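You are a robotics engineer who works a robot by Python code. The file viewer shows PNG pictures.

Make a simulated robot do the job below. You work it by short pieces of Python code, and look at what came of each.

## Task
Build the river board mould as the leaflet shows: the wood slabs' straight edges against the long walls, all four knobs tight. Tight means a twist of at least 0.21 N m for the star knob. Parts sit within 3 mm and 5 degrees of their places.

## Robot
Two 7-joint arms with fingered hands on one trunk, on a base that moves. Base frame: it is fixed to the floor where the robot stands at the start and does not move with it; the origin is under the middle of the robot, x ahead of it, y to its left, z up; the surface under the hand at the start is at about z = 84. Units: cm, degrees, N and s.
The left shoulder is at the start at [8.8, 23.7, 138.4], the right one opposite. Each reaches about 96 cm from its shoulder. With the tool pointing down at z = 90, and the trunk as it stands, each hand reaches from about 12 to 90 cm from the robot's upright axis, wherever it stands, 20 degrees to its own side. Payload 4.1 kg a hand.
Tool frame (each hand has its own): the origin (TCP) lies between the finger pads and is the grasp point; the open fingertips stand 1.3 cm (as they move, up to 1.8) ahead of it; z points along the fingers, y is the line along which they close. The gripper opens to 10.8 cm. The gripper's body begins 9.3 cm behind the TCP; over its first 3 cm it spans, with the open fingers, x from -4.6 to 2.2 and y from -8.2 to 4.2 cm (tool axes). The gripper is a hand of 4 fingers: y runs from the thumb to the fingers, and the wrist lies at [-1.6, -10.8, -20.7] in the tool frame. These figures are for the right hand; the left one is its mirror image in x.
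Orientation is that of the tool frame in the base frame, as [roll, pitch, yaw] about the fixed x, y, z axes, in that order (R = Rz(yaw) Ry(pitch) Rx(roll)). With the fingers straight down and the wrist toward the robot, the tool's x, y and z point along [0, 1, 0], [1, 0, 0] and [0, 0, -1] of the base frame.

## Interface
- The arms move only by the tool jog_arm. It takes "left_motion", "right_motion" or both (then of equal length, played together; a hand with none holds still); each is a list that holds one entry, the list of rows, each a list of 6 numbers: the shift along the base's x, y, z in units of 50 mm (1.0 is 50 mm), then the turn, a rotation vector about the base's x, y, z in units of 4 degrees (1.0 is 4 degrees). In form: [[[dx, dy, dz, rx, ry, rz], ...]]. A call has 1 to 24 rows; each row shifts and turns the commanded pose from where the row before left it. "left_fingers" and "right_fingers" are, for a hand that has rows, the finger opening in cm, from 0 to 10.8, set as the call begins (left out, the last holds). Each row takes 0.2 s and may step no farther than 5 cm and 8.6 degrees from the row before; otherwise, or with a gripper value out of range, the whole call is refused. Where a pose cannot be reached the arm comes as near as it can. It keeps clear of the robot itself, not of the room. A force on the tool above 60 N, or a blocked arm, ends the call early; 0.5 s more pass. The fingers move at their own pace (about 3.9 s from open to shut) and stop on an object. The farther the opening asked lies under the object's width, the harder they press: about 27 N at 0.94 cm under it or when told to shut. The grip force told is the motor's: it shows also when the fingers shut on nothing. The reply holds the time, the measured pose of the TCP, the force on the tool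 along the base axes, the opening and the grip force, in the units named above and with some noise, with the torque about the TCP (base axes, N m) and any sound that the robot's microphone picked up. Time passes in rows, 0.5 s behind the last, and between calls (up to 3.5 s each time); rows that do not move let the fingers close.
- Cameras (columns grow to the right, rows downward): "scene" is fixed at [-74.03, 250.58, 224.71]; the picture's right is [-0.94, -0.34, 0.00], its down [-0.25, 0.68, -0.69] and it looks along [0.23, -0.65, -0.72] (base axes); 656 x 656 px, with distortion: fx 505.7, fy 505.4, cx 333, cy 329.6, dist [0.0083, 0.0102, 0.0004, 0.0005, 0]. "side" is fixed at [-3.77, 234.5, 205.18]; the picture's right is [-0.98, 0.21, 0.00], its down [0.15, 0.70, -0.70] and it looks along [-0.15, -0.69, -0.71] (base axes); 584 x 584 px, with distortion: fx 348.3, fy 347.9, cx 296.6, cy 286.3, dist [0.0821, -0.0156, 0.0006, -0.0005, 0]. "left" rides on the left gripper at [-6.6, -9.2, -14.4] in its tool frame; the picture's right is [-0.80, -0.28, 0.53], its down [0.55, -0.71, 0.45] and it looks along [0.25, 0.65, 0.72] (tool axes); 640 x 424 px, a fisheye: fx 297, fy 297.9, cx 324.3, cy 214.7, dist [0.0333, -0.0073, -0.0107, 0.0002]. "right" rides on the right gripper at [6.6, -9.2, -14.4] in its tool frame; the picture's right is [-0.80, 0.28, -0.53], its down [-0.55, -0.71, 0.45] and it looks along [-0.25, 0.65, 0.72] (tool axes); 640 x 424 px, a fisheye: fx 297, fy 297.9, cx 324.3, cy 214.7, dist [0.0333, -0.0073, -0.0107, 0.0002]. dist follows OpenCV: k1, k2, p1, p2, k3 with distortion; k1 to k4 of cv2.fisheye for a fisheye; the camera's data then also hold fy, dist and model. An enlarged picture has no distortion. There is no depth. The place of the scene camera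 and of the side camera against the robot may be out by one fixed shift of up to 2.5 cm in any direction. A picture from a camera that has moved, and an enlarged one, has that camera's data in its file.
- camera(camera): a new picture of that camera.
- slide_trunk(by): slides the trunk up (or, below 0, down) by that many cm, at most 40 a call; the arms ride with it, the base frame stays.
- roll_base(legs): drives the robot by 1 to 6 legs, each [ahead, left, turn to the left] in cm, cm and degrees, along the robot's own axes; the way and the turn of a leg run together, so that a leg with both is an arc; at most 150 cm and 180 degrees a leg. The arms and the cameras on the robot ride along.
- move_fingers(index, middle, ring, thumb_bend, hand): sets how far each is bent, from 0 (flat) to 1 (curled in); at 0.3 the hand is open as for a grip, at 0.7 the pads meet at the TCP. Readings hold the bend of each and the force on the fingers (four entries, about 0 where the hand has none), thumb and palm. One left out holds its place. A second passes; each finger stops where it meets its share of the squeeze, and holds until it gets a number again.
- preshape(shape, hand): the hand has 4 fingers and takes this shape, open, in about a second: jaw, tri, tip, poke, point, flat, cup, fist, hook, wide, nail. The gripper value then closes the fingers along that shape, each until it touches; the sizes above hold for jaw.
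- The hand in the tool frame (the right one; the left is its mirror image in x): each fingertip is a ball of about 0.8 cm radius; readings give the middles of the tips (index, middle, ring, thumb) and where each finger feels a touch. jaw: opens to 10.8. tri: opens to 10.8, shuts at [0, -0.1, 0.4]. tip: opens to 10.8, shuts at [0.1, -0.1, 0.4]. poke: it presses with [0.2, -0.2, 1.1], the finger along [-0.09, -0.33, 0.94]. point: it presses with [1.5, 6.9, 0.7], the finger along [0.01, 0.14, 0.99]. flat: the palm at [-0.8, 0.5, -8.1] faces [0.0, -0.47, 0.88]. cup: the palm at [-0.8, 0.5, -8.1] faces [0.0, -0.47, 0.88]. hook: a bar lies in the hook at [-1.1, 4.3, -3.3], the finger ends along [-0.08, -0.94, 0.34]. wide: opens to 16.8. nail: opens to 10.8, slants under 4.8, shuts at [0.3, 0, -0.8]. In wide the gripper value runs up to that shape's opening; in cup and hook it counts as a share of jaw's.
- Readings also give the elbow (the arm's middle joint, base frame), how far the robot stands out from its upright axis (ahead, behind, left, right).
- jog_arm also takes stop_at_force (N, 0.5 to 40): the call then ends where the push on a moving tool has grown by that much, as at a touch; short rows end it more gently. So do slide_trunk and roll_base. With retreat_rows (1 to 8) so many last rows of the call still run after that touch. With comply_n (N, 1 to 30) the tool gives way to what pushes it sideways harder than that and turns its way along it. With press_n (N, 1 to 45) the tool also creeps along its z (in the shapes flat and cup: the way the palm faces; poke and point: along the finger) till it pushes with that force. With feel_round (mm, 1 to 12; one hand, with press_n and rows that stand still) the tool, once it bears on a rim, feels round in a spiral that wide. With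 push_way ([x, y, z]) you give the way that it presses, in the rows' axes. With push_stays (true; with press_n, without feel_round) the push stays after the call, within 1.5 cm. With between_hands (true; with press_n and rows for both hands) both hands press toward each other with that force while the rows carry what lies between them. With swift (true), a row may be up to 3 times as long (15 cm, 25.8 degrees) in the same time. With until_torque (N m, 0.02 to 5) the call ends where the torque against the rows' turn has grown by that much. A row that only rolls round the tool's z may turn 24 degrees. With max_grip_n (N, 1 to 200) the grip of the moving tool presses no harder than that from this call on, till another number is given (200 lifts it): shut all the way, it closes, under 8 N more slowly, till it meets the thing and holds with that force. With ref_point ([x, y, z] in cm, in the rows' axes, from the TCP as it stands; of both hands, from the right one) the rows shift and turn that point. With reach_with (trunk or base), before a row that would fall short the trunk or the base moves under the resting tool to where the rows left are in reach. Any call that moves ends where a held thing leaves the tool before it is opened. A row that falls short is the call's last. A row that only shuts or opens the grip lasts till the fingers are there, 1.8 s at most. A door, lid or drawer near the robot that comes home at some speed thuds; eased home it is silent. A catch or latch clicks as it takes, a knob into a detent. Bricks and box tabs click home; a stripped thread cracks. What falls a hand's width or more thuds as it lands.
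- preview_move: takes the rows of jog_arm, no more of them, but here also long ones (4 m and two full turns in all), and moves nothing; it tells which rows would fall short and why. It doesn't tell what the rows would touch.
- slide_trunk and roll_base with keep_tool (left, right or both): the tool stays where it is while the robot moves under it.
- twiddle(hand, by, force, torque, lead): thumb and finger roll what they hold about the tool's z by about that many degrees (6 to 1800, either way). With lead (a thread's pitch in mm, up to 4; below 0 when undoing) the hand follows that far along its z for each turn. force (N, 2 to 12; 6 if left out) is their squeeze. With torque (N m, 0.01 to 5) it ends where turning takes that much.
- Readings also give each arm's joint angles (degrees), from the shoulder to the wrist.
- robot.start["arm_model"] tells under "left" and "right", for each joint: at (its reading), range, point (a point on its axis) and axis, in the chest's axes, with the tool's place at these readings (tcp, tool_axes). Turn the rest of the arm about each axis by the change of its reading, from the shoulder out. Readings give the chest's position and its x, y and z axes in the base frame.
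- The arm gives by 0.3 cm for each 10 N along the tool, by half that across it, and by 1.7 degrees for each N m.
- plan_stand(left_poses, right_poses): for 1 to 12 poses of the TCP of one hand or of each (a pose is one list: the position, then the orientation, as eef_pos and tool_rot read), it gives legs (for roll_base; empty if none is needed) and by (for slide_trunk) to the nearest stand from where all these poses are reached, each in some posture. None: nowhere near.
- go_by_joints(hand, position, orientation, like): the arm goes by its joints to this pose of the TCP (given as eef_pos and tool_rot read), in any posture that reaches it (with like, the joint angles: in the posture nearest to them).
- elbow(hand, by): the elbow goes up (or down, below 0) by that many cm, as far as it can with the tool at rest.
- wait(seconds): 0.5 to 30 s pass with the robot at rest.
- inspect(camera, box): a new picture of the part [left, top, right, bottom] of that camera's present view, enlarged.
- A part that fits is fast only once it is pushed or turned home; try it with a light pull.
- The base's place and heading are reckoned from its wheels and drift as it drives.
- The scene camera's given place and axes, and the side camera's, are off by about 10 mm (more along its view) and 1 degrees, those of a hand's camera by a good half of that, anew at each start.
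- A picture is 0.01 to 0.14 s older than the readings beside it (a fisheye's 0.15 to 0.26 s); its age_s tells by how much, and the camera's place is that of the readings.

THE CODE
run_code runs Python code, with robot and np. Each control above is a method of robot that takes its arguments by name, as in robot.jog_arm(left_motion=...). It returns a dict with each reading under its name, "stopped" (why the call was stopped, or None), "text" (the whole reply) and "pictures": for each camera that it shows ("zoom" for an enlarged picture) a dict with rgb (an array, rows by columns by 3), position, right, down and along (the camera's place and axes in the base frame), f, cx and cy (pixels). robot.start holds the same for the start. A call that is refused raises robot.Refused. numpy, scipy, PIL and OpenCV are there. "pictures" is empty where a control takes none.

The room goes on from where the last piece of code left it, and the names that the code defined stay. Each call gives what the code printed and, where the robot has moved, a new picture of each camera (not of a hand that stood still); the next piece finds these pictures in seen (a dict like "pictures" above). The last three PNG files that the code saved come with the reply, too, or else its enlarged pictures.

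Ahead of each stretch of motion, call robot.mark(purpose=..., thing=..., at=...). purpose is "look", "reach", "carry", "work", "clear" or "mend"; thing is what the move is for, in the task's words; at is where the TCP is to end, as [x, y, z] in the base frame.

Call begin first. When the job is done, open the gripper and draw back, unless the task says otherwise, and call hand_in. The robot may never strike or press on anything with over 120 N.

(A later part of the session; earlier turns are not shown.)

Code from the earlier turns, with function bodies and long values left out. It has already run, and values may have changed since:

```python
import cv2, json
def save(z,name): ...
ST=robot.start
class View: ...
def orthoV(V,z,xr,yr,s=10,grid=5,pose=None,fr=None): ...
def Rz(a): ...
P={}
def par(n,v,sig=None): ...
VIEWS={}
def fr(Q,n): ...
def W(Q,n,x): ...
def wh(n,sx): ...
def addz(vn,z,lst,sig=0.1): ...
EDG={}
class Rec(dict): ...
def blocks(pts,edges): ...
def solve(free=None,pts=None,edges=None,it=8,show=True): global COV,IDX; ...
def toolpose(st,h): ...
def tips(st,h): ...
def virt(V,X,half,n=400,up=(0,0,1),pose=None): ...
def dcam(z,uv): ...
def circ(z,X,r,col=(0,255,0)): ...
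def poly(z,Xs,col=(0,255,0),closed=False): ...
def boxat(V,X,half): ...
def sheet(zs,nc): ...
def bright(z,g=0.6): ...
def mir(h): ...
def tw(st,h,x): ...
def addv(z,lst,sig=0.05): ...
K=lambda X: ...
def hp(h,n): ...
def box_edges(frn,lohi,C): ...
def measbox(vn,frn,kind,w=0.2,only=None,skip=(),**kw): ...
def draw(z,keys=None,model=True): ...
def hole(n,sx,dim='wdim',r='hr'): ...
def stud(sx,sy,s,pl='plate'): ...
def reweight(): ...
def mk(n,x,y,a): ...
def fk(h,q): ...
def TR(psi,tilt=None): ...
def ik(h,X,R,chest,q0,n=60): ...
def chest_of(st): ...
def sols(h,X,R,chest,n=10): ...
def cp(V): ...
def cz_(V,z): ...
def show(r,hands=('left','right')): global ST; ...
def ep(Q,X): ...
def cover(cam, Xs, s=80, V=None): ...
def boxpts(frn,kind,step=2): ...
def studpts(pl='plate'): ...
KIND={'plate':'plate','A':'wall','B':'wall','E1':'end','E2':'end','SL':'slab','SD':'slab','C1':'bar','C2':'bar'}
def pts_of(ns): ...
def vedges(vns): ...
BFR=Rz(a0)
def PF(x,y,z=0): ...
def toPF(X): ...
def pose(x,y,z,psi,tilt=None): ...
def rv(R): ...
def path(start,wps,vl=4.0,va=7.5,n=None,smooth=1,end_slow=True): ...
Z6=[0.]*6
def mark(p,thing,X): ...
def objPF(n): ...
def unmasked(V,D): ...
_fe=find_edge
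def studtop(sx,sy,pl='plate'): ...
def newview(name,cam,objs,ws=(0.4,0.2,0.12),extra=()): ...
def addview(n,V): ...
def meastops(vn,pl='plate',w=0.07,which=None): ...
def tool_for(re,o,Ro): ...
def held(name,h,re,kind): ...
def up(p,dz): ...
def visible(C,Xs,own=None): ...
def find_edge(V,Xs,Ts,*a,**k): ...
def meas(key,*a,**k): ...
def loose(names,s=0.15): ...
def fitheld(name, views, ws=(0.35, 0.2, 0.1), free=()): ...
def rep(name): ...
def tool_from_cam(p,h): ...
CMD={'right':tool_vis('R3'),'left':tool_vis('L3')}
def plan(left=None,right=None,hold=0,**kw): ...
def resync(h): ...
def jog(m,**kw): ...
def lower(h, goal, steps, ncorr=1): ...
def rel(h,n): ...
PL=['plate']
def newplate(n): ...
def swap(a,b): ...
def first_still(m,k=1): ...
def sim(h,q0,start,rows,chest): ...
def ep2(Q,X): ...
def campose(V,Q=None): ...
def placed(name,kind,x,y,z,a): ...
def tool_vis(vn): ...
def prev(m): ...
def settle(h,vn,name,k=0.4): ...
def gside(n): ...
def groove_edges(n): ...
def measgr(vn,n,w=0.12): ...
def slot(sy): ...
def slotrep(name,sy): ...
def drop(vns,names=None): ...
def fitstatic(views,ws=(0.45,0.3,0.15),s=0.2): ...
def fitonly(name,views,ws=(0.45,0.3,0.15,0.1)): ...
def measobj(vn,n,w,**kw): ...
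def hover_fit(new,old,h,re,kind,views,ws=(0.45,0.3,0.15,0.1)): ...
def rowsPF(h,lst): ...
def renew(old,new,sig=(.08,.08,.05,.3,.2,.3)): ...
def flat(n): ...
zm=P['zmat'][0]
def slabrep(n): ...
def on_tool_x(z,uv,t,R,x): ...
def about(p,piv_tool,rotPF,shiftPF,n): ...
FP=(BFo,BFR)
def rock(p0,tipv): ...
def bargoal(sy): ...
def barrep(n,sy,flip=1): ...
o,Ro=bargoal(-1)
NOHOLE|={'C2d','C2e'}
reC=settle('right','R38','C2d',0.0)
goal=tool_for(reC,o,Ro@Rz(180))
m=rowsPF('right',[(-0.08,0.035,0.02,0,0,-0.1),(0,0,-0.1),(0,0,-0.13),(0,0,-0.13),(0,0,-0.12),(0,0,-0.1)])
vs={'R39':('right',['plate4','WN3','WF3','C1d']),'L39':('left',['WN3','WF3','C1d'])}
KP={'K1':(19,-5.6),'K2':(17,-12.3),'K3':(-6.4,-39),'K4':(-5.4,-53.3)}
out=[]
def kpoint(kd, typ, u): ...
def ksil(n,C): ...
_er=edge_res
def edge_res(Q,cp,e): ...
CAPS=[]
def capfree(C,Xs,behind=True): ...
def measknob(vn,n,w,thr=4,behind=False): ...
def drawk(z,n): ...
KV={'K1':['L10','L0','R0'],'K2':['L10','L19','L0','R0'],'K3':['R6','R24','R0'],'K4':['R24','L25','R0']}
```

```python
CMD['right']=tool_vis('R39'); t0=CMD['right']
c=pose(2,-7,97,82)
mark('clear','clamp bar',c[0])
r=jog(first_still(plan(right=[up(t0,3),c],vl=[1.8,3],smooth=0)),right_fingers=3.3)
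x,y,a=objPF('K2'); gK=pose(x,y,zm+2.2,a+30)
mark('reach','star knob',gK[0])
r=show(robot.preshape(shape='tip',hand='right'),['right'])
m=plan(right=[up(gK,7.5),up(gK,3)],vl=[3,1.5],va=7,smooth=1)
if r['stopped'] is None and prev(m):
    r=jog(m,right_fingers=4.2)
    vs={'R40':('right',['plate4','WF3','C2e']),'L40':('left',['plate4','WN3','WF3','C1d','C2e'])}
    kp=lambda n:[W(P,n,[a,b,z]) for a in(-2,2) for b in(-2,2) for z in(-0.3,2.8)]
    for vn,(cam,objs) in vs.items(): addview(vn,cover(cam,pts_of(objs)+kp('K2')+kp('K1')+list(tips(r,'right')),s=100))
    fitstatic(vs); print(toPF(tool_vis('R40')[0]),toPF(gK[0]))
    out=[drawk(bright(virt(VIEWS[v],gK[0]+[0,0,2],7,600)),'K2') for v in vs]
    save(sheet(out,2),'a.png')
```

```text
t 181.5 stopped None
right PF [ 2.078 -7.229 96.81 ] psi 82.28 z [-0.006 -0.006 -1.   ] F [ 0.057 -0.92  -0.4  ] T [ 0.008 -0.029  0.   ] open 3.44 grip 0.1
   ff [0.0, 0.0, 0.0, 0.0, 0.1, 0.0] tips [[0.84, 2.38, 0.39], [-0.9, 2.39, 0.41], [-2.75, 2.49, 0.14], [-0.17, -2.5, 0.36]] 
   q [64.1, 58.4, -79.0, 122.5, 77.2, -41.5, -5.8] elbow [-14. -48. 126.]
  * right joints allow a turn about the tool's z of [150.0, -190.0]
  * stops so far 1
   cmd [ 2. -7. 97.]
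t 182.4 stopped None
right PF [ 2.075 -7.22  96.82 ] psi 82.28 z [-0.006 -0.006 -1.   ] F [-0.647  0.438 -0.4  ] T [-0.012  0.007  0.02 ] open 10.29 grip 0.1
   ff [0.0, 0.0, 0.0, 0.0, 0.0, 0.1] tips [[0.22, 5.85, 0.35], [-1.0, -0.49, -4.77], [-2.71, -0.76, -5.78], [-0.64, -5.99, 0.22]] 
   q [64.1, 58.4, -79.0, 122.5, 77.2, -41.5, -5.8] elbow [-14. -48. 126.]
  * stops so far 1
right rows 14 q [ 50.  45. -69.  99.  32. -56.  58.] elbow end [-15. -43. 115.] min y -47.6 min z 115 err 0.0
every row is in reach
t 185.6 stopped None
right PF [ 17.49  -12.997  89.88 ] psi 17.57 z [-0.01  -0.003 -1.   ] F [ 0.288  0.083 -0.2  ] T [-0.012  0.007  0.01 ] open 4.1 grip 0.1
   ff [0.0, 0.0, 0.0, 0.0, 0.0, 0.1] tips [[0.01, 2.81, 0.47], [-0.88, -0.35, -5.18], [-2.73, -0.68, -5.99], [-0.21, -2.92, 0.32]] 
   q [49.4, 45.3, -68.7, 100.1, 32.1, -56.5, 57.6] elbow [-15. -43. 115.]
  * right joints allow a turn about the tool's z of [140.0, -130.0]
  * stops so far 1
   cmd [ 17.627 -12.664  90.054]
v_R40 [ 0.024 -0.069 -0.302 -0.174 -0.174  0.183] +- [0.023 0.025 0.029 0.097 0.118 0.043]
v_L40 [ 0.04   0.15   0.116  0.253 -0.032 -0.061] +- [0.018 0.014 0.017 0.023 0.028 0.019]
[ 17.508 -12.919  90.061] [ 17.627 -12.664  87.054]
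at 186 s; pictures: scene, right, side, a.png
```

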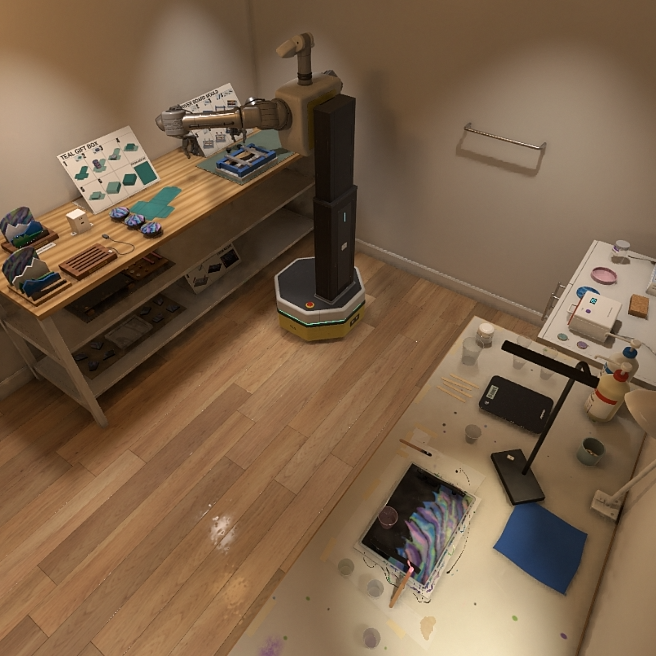

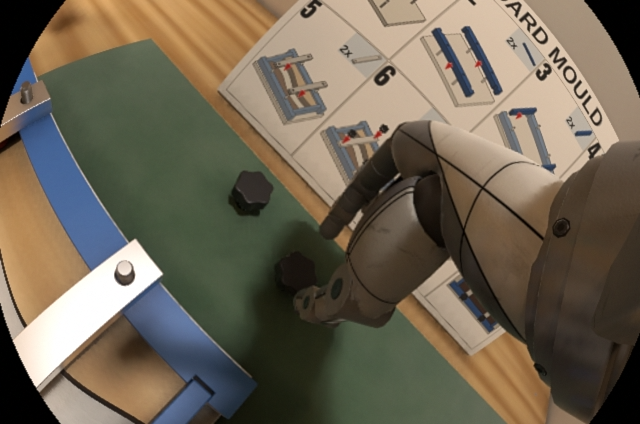

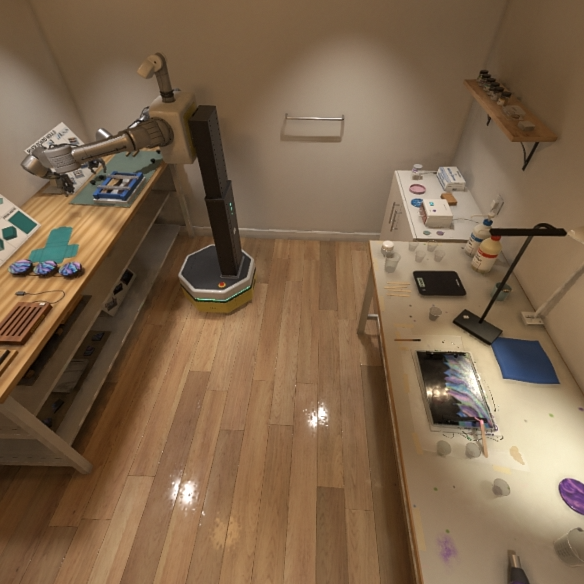

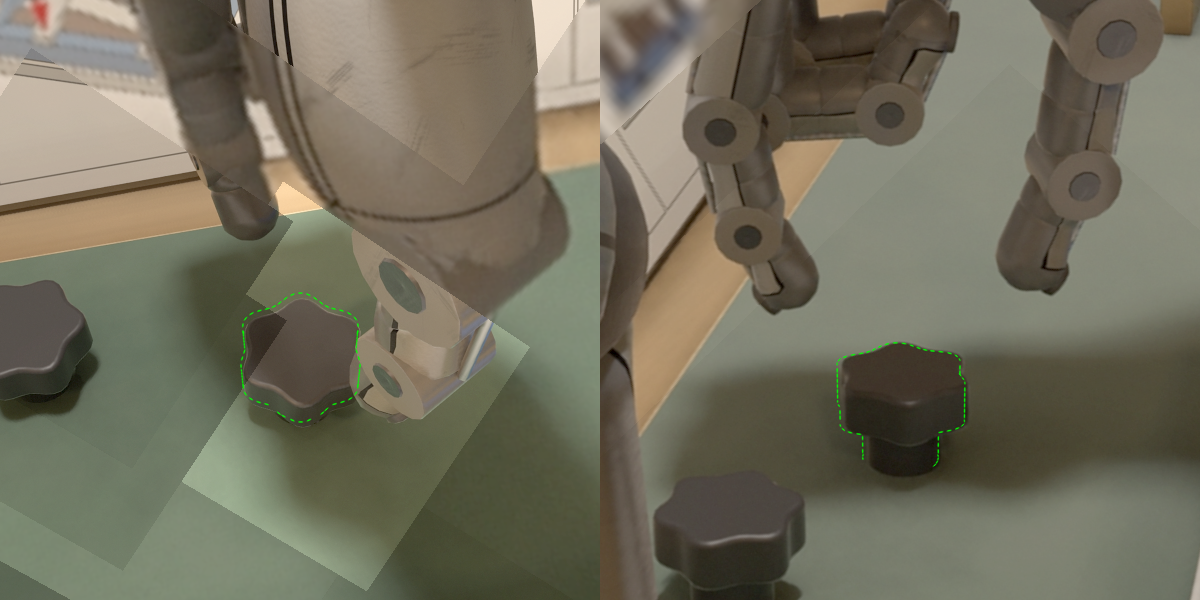

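```python
import inspect as _i
def setcaps(vn,h='right'):
    t,R=tool_vis(vn); T=np.array(ST[h+'_fingertips']); w=lambda x:t+R@x
    CAPS[:]=[(w(T[0]),w(T[0]+[0.2,0.8,-1.5]),0.95),(w(T[3]),w(T[3]+[-0.1,-0.9,-2.3]),1.12),(w(T[3]+[-0.1,-0.9,-2.3]),w(T[3]+[-0.2,-1.5,-6]),1.35)]
_ks=ksil
def ksil(n,C):
    typ,u=_ks(n,C); k=typ!=2; typ,u=list(typ[k]),list(u[k])
    o,R=fr(P,n); c=(C-o)@R; kd=P['kdim']; az=np.arctan2(c[1],c[0]); sh=kd[4]*np.hypot(c[0],c[1])/c[2]
    for a in np.radians(np.arange(-80,81,10)):
        x=np.array([kd[5]*np.cos(a)+sh,kd[5]*np.sin(a)]); th=np.arctan2(x[1],x[0])+az
        if np.hypot(*x)>kd[0]+kd[1]*np.cos(6*th)+0.15: typ.append(2); u.append([az+a,0])
    return np.array(typ),np.array(u)
def fitknob(n,vns,ws=(0.25,0.15,0.08,0.06),thr=3):
    for w in ws:
        for vn in vns: measknob(vn,n,w,thr)
        solve([n],[],[e for k,e in EDG.items() if k[1]==n and k[0] in vns],show=[n] if w==ws[-1] else False)
    rep(n)
setcaps('R40'); fitknob('K2',['R40','L40']); fitknob('K1',['R40','L40'])
CMD['right']=(tool_vis('R40')[0],CMD['right'][1])
def kgrasp(n,da=30):
    x,y,a=objPF(n); p=pose(x,y,zm+2.2,a+da-1.5); return p[0]+p[1]@[0.08,0.1,0],p[1]
gK=kgrasp('K2')
r=jog(lower('right',gK,[0.6,0.7,0.7,0.5,0.3,0.15],2))
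if r['stopped'] is None and np.linalg.norm(r['right_contact_force'])<3:
    r=jog({'right_motion':[[Z6]]},right_fingers=0,max_grip_n=10)
def knobviews(i,n,objsR,objsL=['WN3','WF3','C1d','C2e'],scene=False):
    vs={'R%d'%i:('right',objsR),'L%d'%i:('left',objsL)}
    for vn,(cam,objs) in vs.items():
        V=cover(cam,pts_of(objs)+studpts(PL[0]),s=110) if objs else View(cam,[]); V.add([boxat(V,W(P,n,[0,0,1.0]),3.2)]); addview(vn,V)
    fitstatic({k:v for k,v in vs.items() if v[1]}); setcaps('R%d'%i); return list(vs)
def kshow(vns,n,half=3.2,name='a.png'): save(sheet([drawk(bright(virt(VIEWS[v],W(P,n,[0,0,1.0]),half,550),0.5),n) for v in vns],len(vns)),name)
held('K2a','right',rel('right','K2'),'knob')
vns=knobviews(41,'K2a',['plate4','WF3','C2e']); fitknob('K2a',vns); kshow(vns,'K2a')
t,R=tool_vis('R41'); print(toPF(t),'knob centre in tool',(W(P,'K2a',[0,0,1.8])-t)@R)
```

```text
K2 [ 74.606  -2.026 -29.868] +- [0.004 0.004 0.336]
K2 PF [ 17.501 -12.688  84.854] rpy [  0.      0.    -13.837]
K1 [78.707  3.956 10.71 ] +- [0.003 0.003 0.337]
K1 PF [19.791 -5.806 84.854] rpy [ 0.     0.    26.742]
corr [ 0.07   0.333 -3.007] [ 0.    -0.    -2.483] sum steps 2.9499999999999997
t 187.2 stopped None
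right PF [ 17.708 -12.56   86.92 ] psi 15.08 z [-0.006  0.004 -1.   ] F [-0.261 -0.179 -0.9  ] T [ 0.01   0.003 -0.02 ] open 4.1 grip 0.0
   ff [0.0, 0.1, 0.1, 0.0, 0.0, 0.1] tips [[0.01, 2.81, 0.47], [-0.88, -0.35, -5.18], [-2.73, -0.68, -5.99], [-0.21, -2.92, 0.32]] 
   q [47.9, 42.8, -69.9, 96.6, 28.3, -55.4, 61.0] elbow [-15. -42. 113.]
  * right joints allow a turn about the tool's z of [150.0, -40.0]
  * stops so far 1
   cmd [ 17.577 -12.585  87.111]
t 188.7 stopped None
right PF [ 17.713 -12.579  86.93 ] psi 15.08 z [-0.006  0.004 -1.   ] F [0.261 0.179 0.3  ] T [-0.012  0.007  0.01 ] open 2.53 grip 9.7
   ff [8.6, 0.1, 0.0, 0.0, 8.7, 0.1] tips [[0.07, 1.82, 0.4], [-0.94, -0.45, -5.64], [-2.72, -0.76, -6.49], [-0.12, -2.19, 0.29]] 
   q [47.9, 42.8, -69.9, 96.6, 28.3, -55.4, 61.0] elbow [-15. -42. 113.]
  * left_mean force [0.1, -0.13, -0.05]
  * right_mean force [0.28, -0.09, 0.09]
  * right_touch [[0.06, 1.31, 0.39], None, None, [-0.08, -1.64, 0.28]]
  * right joints allow a turn about the tool's z of [150.0, -40.0]
  * stops so far 1
   cmd [ 17.577 -12.585  87.111]
v_R41 [-0.077  0.078 -0.028 -0.155 -0.301  0.2  ] +- [0.026 0.024 0.025 0.116 0.138 0.074]
v_L41 [ 0.029  0.144  0.126  0.278 -0.025 -0.047] +- [0.018 0.014 0.018 0.023 0.028 0.02 ]
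K2a [ 74.565  -2.056  84.844  -1.263  -0.332 -30.612] +- [0.009 0.014 0.006 0.361 0.357 0.426]
K2a PF [ 17.47  -12.729  84.844] rpy [ -1.263  -0.332 -14.58 ]
[ 17.627 -12.562  86.863] knob centre in tool [-0.083 -0.182  0.22 ]
at 189 s; pictures: scene, right, side, a.png
```

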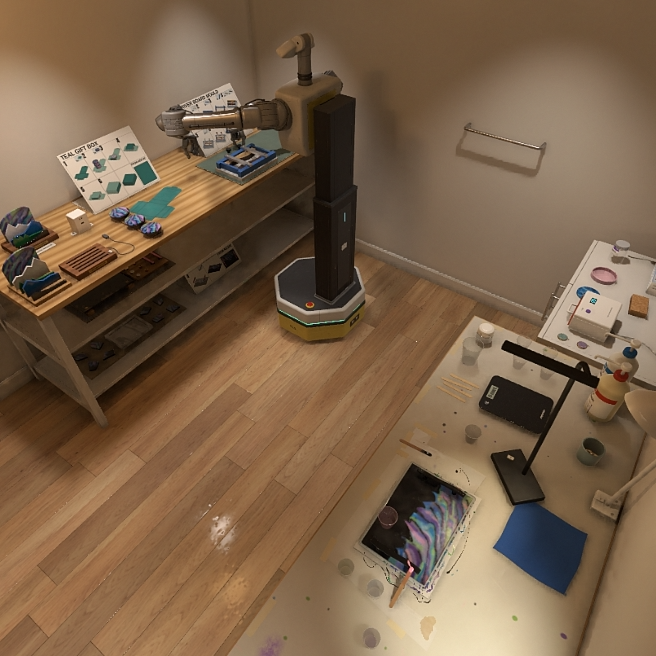

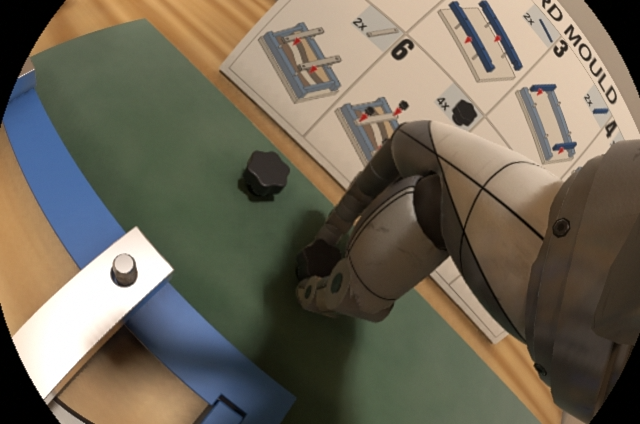

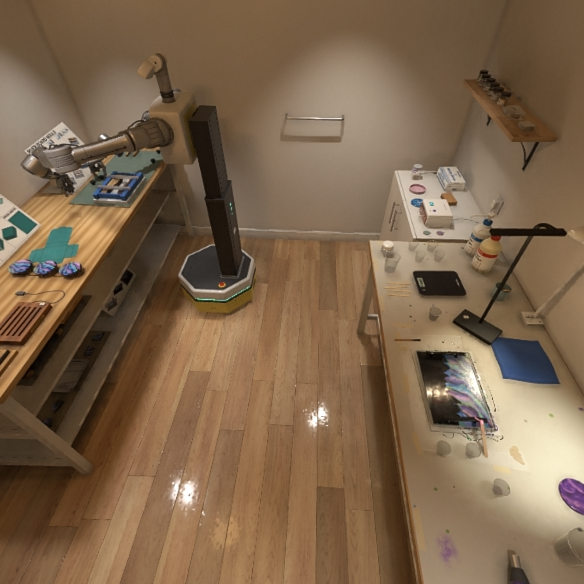

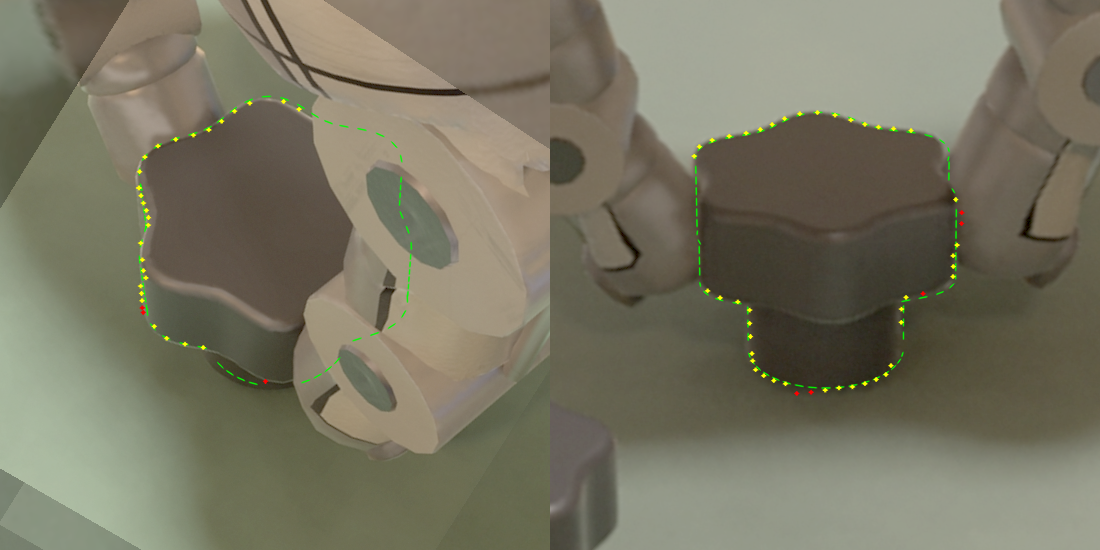

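```python
def upright(n):
    q=P[n].copy(); c=W(P,n,[0,0,1.8]); P[n][3:5]=0; P[n][:3]=c-[0,0,1.8]
upright('K2a'); reK=settle('right','R41','K2a',0.5)
S=studtop(1,-1,PL[0])(P)[0]
goal=tool_for(reK,S,Rz(P['K2a'][5])); t0=CMD['right']
m=plan(right=[up(t0,6),(t0[0]*0.75+goal[0]*0.25+[0,0,8.3],t0[1]),up(goal,2.8),up(goal,0.6)],vl=[2.5,2.5,2.5,0.8],smooth=1,hold=1)
def krep(n,S):
    o,R=fr(P,n); print('foot minus stud top',(o-S)@BFR,'axis',R[:,2]@BFR,'tilt %.1f'%np.degrees(np.arccos(R[2,2])))
if prev(m):
    mark('carry','star knob',goal[0]); r=jog(m)
    held('K2b','right',reK,'knob')
    vns=knobviews(42,'K2b',['WN3','WF3','C2e','C1d']); 
    addview('S42',View('scene',[])); VIEWS['S42'].add([boxat(VIEWS['S42'],S,6)])
    fitknob('K2b',vns); krep('K2b',S); kshow(vns+['S42'],'K2b')
```

```text
vis-cmd [ 0.05   0.023 -0.248] [0.405 0.573 0.127]
right rows 13 q [ 50.  44. -70. 120.  26. -75.  72.] elbow end [-14. -42. 115.] min y -43.7 min z 114 err 0.0
every row is in reach
t 191.8 stopped None
right PF [ 8.041 -6.15  95.02 ] psi 14.88 z [-0.013  0.002 -1.   ] F [0.521 0.358 0.5  ] T [-0.045 -0.023  0.   ] open 2.48 grip 9.7
   ff [8.6, 0.0, 0.1, 0.0, 8.6, 0.1] tips [[0.07, 1.82, 0.4], [-0.87, -0.35, -6.3], [-2.75, -0.42, -7.13], [-0.12, -2.19, 0.29]] 
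   q [50.0, 44.0, -70.0, 120.0, 26.3, -75.9, 72.5] elbow [-15. -42. 114.]
  * right_touch [[0.06, 1.32, 0.42], None, None, [-0.04, -1.57, 0.33]]
  * right joints allow a turn about the tool's z of [100.0, -240.0]
  * stops so far 1
   cmd [ 8.097 -6.36  95.153]
v_R42 [-0.075  0.017 -0.023 -0.063 -0.035  0.089] +- [0.02  0.018 0.014 0.042 0.055 0.032]
v_L42 [ 0.037  0.121  0.115  0.262 -0.024 -0.04 ] +- [0.019 0.015 0.018 0.024 0.031 0.021]
K2b [ 67.155   6.651  93.037  -0.944   0.841 -30.702] +- [0.007 0.009 0.005 0.283 0.264 0.416]
K2b PF [ 7.943 -6.406 93.037] rpy [ -0.944   0.841 -14.67 ]
foot minus stud top [0.003 0.079 0.504] axis [0.018 0.012 1.   ] tilt 1.3
at 192 s; pictures: scene, right, side, a.png
```

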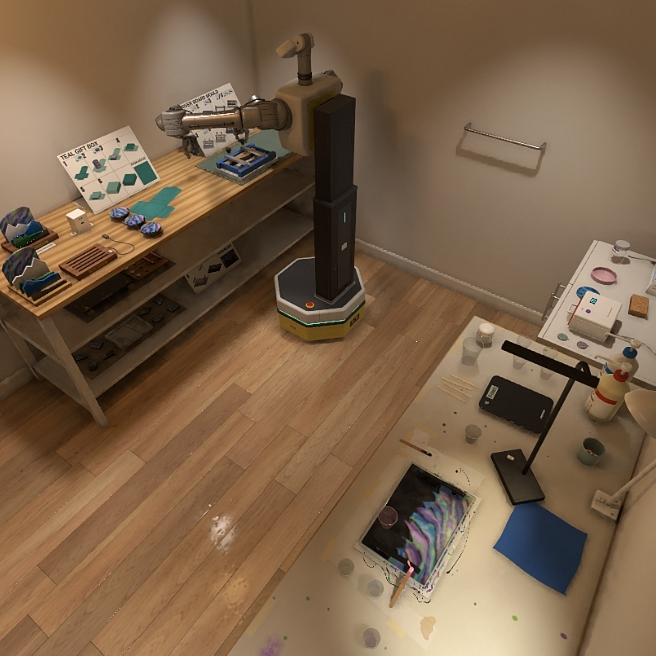

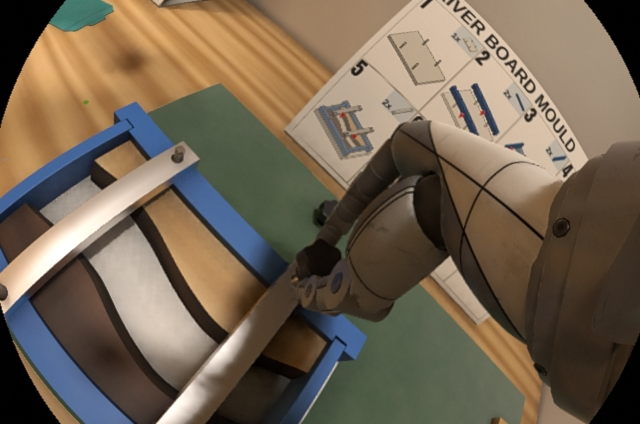

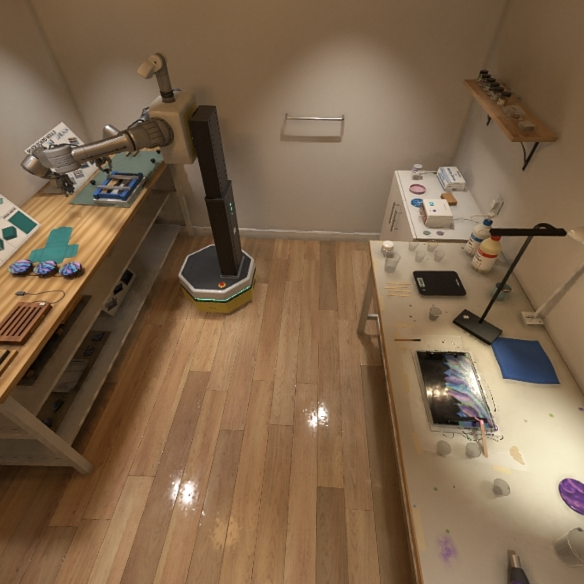

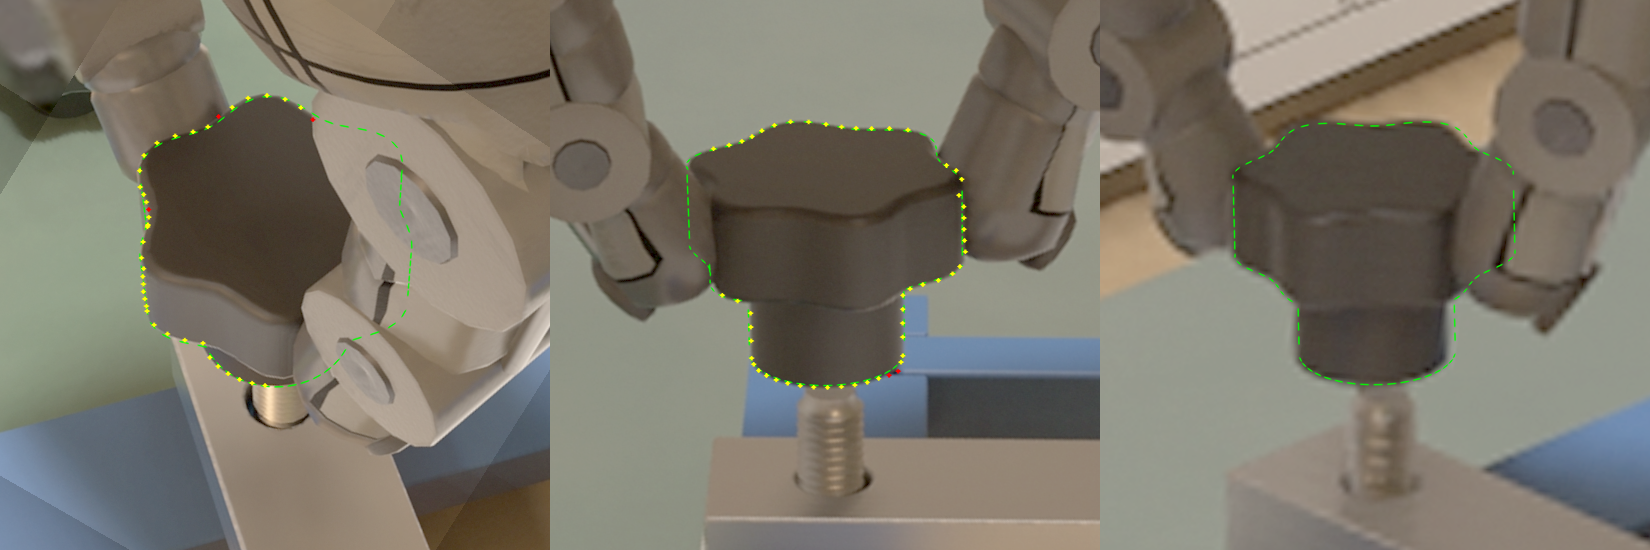

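```python
reK=settle('right','R42','K2b',0.0); goal=tool_for(reK,S,Rz(P['K2b'][5]))
r=jog(lower('right',goal,[0.15,0.15,0.15]+[0.1]*8,1),stop_at_force=2.5)
held('K2c','right',reK,'knob')
vns=knobviews(43,'K2c',['WF3','C2e','C1d']); fitknob('K2c',vns); krep('K2c',S); kshow(vns,'K2c')
t,R=tool_vis('R43'); print(toPF(t),'knob centre in tool',(W(P,'K2c',[0,0,1.8])-t)@R)
```

```text
vis-cmd [ 0.021  0.092 -0.03 ] [ 0.002  0.286 -0.034]
corr [-0.042 -0.105 -0.499] [ 0.7   -1.053 -0.007] sum steps 1.25
t 194.6 stopped stopped in row 11 (right hand): the force on the tool changed by as much as was asked; the commanded pose now lies on the row's line, as far along as the tool got
right PF [ 8.016 -6.459 94.01 ] psi 14.86 z [ 0.006  0.02  -1.   ] F [ 1.137  1.472 -0.1  ] T [-0.008  0.029  0.   ] open 2.42 grip 10.0
   ff [9.4, 0.0, 0.0, 0.0, 8.4, 0.0] tips [[0.03, 1.83, 0.4], [-0.87, -0.35, -6.3], [-2.75, -0.42, -7.13], [-0.12, -2.19, 0.29]] 
   q [47.9, 44.0, -70.3, 119.6, 23.0, -73.9, 72.8] elbow [-15. -43. 114.]
  * right_touch [[0.03, 1.35, 0.44], None, None, [-0.05, -1.59, 0.25]]
  * right joints allow a turn about the tool's z of [100.0, -240.0]
  * stops so far 1
  * stopped in row 11 (right hand) the force on the tool changed by as much as was asked; the commanded pose now lies on the row's line, as far along as the tool got
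   cmd [ 8.077 -6.373 93.873]
   resync [ 8.057 -6.447 94.054]
v_R43 [-0.036  0.097  0.064 -0.087 -0.161  0.271] +- [0.02  0.022 0.014 0.053 0.058 0.036]
v_L43 [ 0.049  0.134  0.113  0.258 -0.044 -0.058] +- [0.02  0.014 0.019 0.024 0.033 0.021]
K2c [ 67.072   6.512  91.881  -0.994  -0.027 -30.155] +- [0.007 0.009 0.005 0.294 0.27  0.422]
K2c PF [ 7.902 -6.562 91.881] rpy [ -0.994  -0.027 -14.124]
foot minus stud top [-0.038 -0.077 -0.652] axis [0.004 0.017 1.   ] tilt 1.0
[ 8.008 -6.439 93.985] knob centre in tool [-0.072 -0.123  0.301]
at 195 s; pictures: scene, right, side, a.png
```

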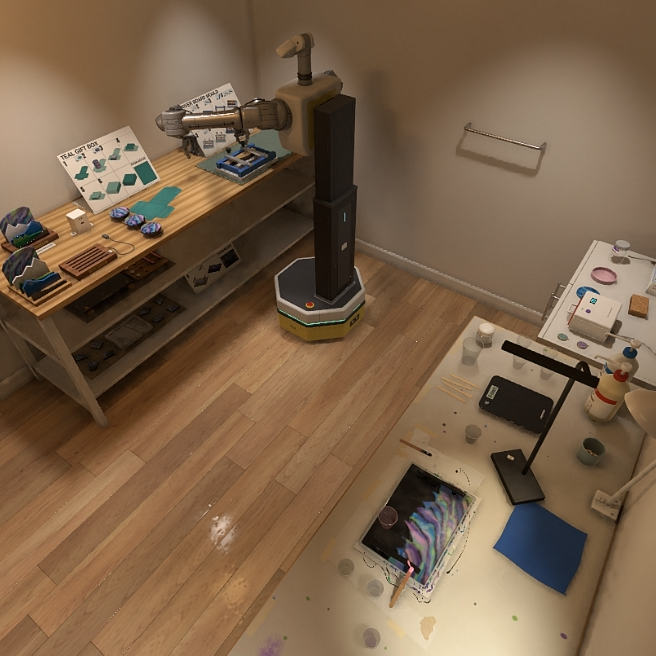

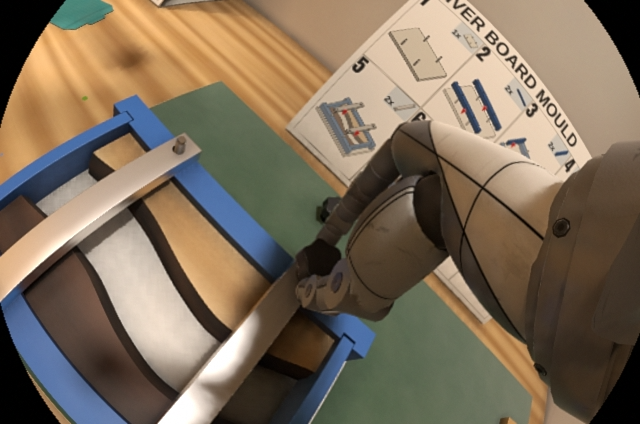

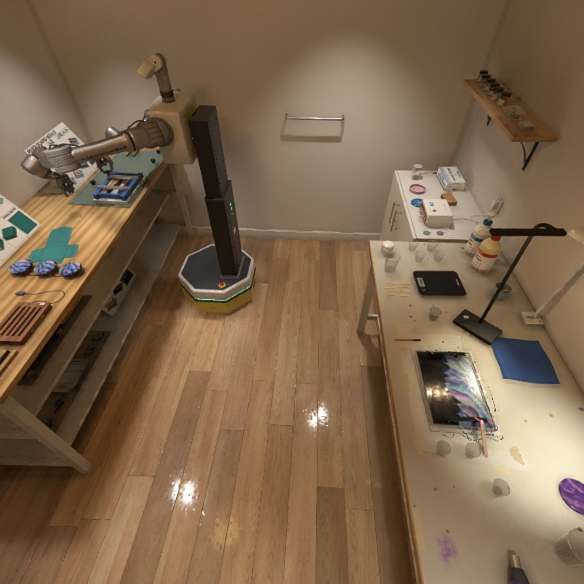

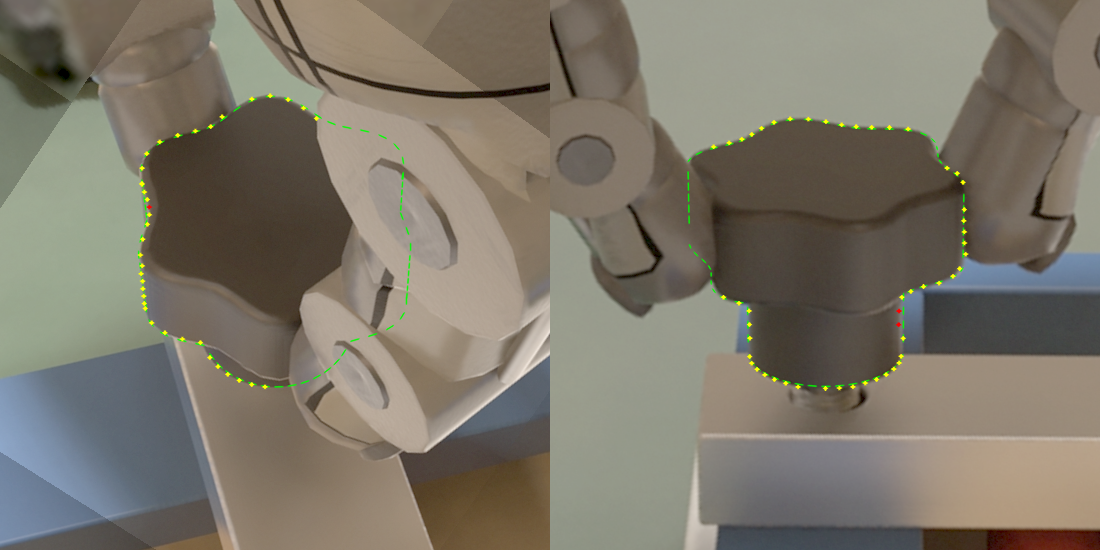

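```python
CMD['right']=tool_vis('R43')
mark('work','star knob',CMD['right'][0]-[0,0,0.5])
r=jog(rowsPF('right',[(0.04,0.06,0),(0,0,0),(0,0,0),(0,0,0)]),press_n=2.5)
held('K2d','right',reK,'knob')
vns=knobviews(44,'K2d',['WF3','C2e','C1d']); fitknob('K2d',vns); krep('K2d',S); kshow(vns,'K2d')
t,R=tool_vis('R44'); print(toPF(t),'knob centre in tool',(W(P,'K2d',[0,0,1.8])-t)@R)
```

```text
t 195.9 stopped None
right PF [ 8.211 -6.414 93.88 ] psi 14.86 z [ 0.006  0.02  -1.   ] F [-1.057 -0.305  1.9  ] T [0.012 0.066 0.02 ] open 2.54 grip 10.1
   ff [8.6, 0.0, 0.0, 0.1, 9.6, 0.0] tips [[-0.02, 1.79, 0.38], [-0.87, -0.35, -6.3], [-2.75, -0.42, -7.13], [-0.12, -2.19, 0.29]] 
   q [47.9, 43.9, -70.3, 119.4, 23.0, -73.8, 72.8] elbow [-15. -43. 114.]
  * left_mean force [-0.04, 0.01, -0.01]
  * right_mean force [-0.77, 0.52, 2.68]
  * right_touch [[0.01, 1.33, 0.36], None, None, [-0.06, -1.58, 0.32]]
  * right joints allow a turn about the tool's z of [100.0, -240.0]
  * stops so far 1
   cmd [ 8.048 -6.379 93.985]
   resync [ 8.17  -6.394 93.911]
v_R44 [ 0.047  0.128 -0.024  0.082 -0.144  0.207] +- [0.02  0.022 0.014 0.053 0.058 0.036]
v_L44 [ 0.033  0.142  0.104  0.255 -0.032 -0.06 ] +- [0.02  0.015 0.019 0.025 0.033 0.021]
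K2d [ 67.075   6.506  91.876  -1.115   0.071 -30.208] +- [0.007 0.009 0.005 0.295 0.265 0.423]
K2d PF [ 7.907 -6.568 91.876] rpy [ -1.115   0.071 -14.176]
foot minus stud top [-0.033 -0.082 -0.658] axis [0.006 0.019 1.   ] tilt 1.1
[ 8.041 -6.422 93.945] knob centre in tool [-0.083 -0.152  0.266]
at 196 s; pictures: scene, side, a.png
```

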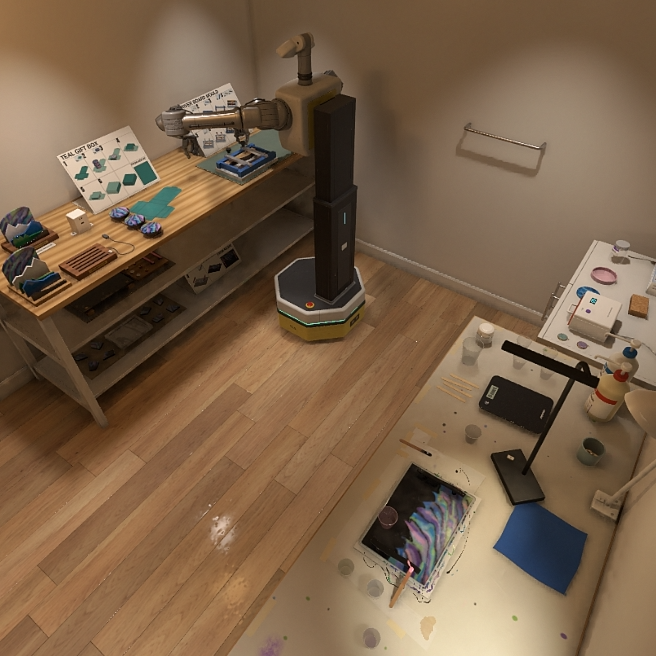

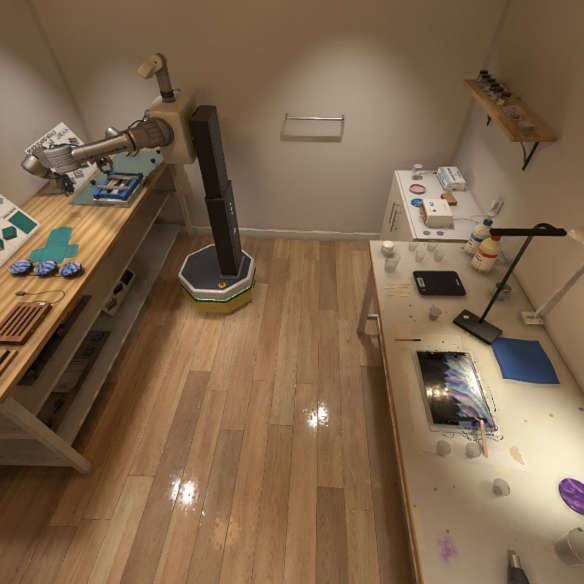

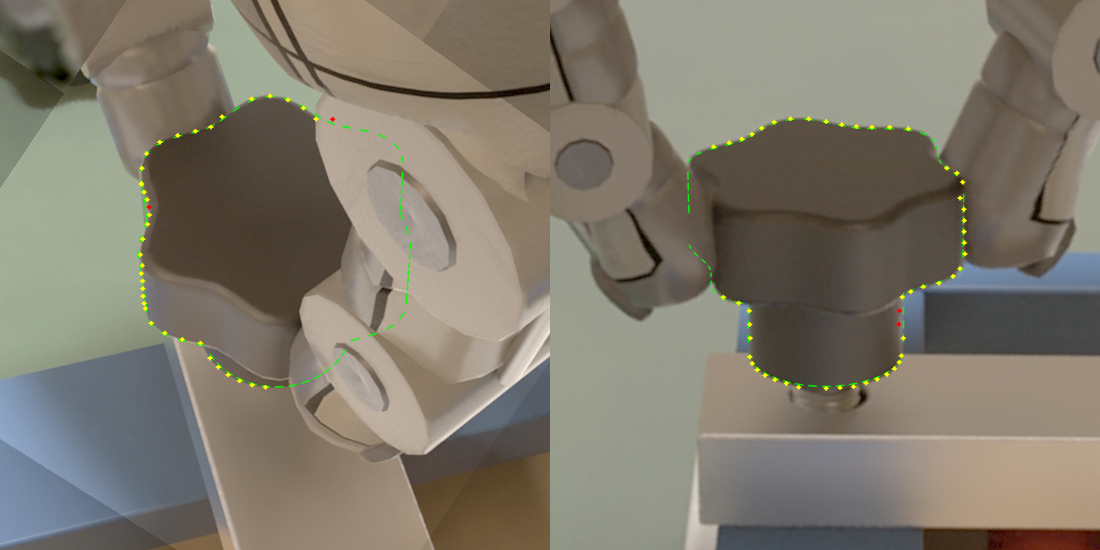

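```python
import inspect as _i
r=show(robot.twiddle(hand='right',by=360,lead=1.25,torque=0.26),['right']); resync('right')
print(r['text'])
```

```text
t 235.8 stopped None
right PF [ 7.762 -6.553 93.49 ] psi 14.98 z [ 0.011 -0.006 -1.   ] F [ 0.423  1.059 -0.6  ] T [0.007 0.012 0.   ] open 10.36 grip 0.1
   ff [0.0, 0.1, 0.1, 0.1, 0.0, 0.0] tips [[-0.02, 5.94, 0.47], [-0.88, -0.42, -5.1], [-2.76, -0.84, -5.96], [-0.7, -6.1, 0.25]] 
   q [36.4, 35.2, -56.1, 118.2, 18.4, -81.9, 58.2] elbow [-19. -40. 106.]
  * left_mean force [-0.05, 0.07, 0.2]
  * right_mean force [0.07, -0.37, 0.05]
  * stops so far 1
  * fingers rolled 360.0
  * strokes 3
t: 235.8
left_eef_pos: [81.22, 36.51, 97.96]
left_tool_rot: [-179.9, -0.1, -14.3]
left_contact_force: [-0.4, 0.3, 0.1]
left_mean force: [-0.05, 0.07, 0.2]
left_wrist_torque: [-0.02, -0.01, -0.02]
left_opening: 2.74
left_grasp_force: 0.1
left_shape: jaw
left_bend: [0.6, 0.6, 0.6, 0.59]
left_finger forces: [0.1, 0.0, 0.0, 0.1, 0.0, 0.1]
left_fingertips: [[-0.93, 2.07, 0.46], [0.9, 2.15, 0.4], [2.77, 2.2, 0.03], [0.07, -2.36, 0.35]]
left_joint angles: [71.0, 63.3, -79.8, 92.8, 121.2, -51.2, -59.6]
left_elbow: [61.83, 69.2, 130.93]
right_eef_pos: [66.94, 6.56, 93.49]
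right_tool_rot: [179.5, 0.5, 88.9]
right_contact_force: [0.7, 0.9, -0.6]
right_mean force: [0.07, -0.37, 0.05]
right_wrist_torque: [0.01, 0.01, 0.0]
right_opening: 10.36
right_grasp_force: 0.1
right_shape: tip
right_bend: [0.31, 0.93, 0.95, 0.31]
right_finger forces: [0.0, 0.1, 0.1, 0.1, 0.0, 0.0]
right_fingertips: [[-0.02, 5.94, 0.47], [-0.88, -0.42, -5.1], [-2.76, -0.84, -5.96], [-0.7, -6.1, 0.25]]
right_joint angles: [36.4, 35.2, -56.1, 118.2, 18.4, -81.9, 58.2]
right_elbow: [31.81, -17.77, 105.82]
trunk travel left (down, up): [-81.2, 12.8]
robot x, y, heading: [12.98, 30.59, -16.2]
stands out: [70.3, 28.9, 58.3, 48.8]
chest position: [13.43, 30.73, 130.57]
chest axes: [[0.9604, -0.2785, -0.0043], [0.2785, 0.9604, -0.0007], [0.0043, -0.0005, 1.0]]
stops so far: 1
fingers rolled: 360.0
strokes: 3
at 236 s; pictures: scene, right, side
```

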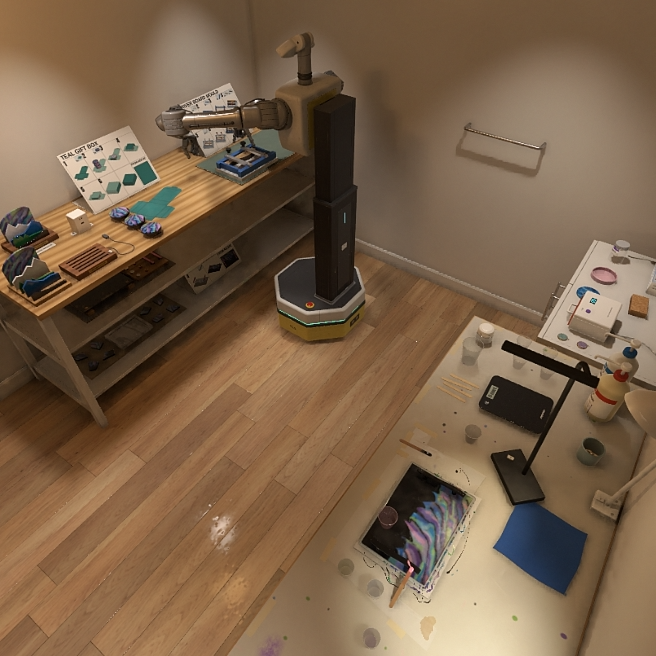

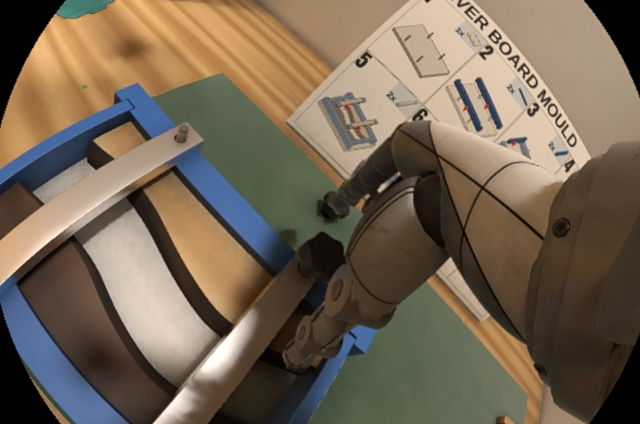

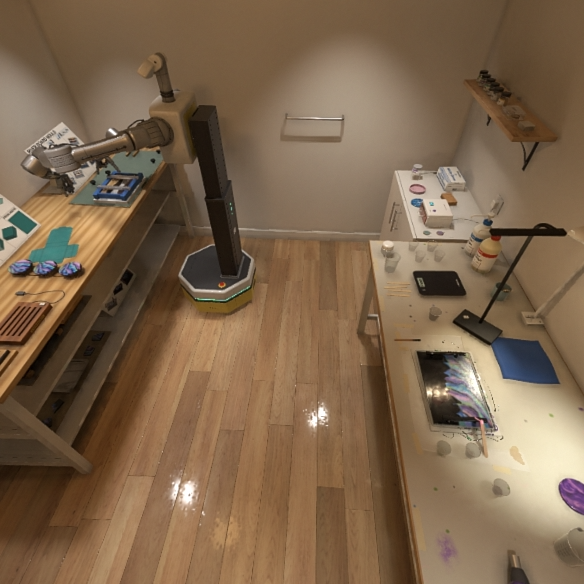

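```python
par('K2e',list(P['K2d']),[1,1,1,6,6,20]); KIND['K2e']=KIND['K2d']; P['K2e'][2]-=0.12
vns=knobviews(45,'K2e',['WN3','WF3','C1d','C2e'])
kshow(vns,'K2e')
save(sheet([bright(virt(VIEWS[v],W(P,'K2e',[0,0,1.0]),3.2,550),0.5)['rgb'] for v in vns],2),'b.png')
```

```text
v_R45 [-0.032  0.003 -0.01   0.055 -0.218  0.175] +- [0.018 0.018 0.013 0.044 0.056 0.033]
v_L45 [ 0.055  0.114  0.092  0.214 -0.054 -0.044] +- [0.021 0.014 0.019 0.024 0.035 0.021]
at 236 s; pictures: a.png, b.png
```

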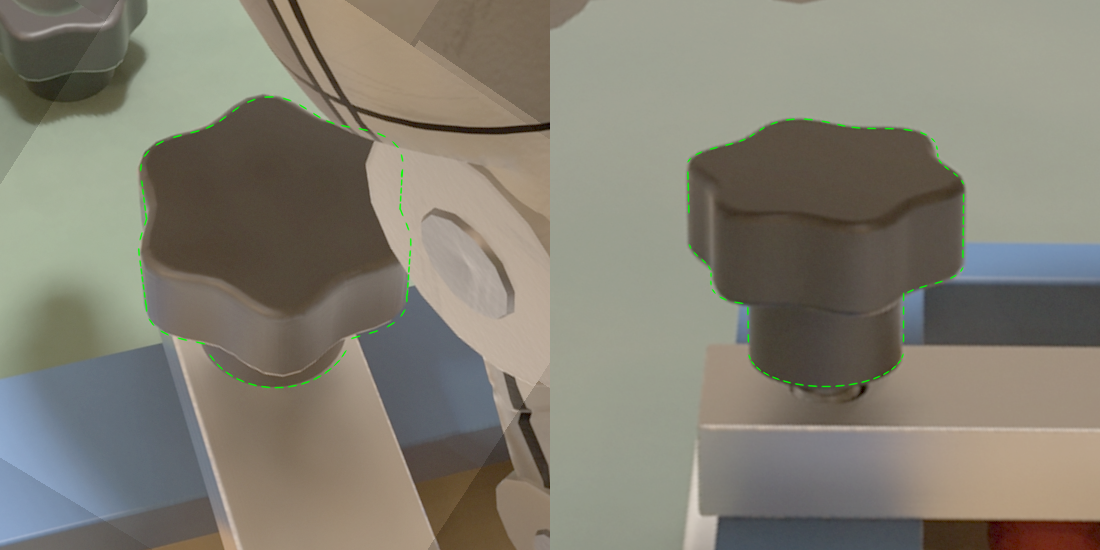

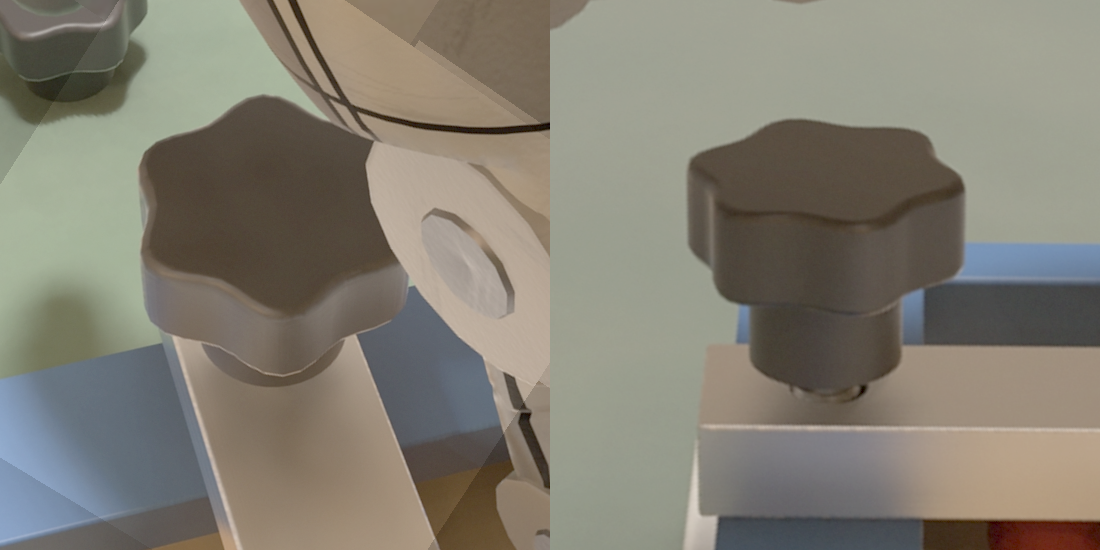

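```python
S=studtop(1,-1,PL[0])(P)[0]
fitknob('K2e',vns); krep('K2e',S); krep('K2d',S)
tv=tool_vis('R45'); print(toPF(tv[0]),toPF(S),toPF(CMD['right'][0]))
print(P['str'])
```

```text
K2e [ 67.098   6.528  91.763  -0.644  -0.228 -28.058] +- [0.006 0.008 0.004 0.251 0.229 0.327]
K2e PF [ 7.923 -6.54  91.763] rpy [ -0.644  -0.228 -12.026]
foot minus stud top [-0.017 -0.054 -0.77 ] axis [-0.002  0.012  1.   ] tilt 0.7
foot minus stud top [-0.033 -0.082 -0.658] axis [0.006 0.019 1.   ] tilt 1.1
[ 7.829 -6.633 93.441] [ 7.94  -6.486 92.534] [ 7.827 -6.645 93.47 ]
[0.308]
at 236 s; pictures: none, as the robot has not moved
```

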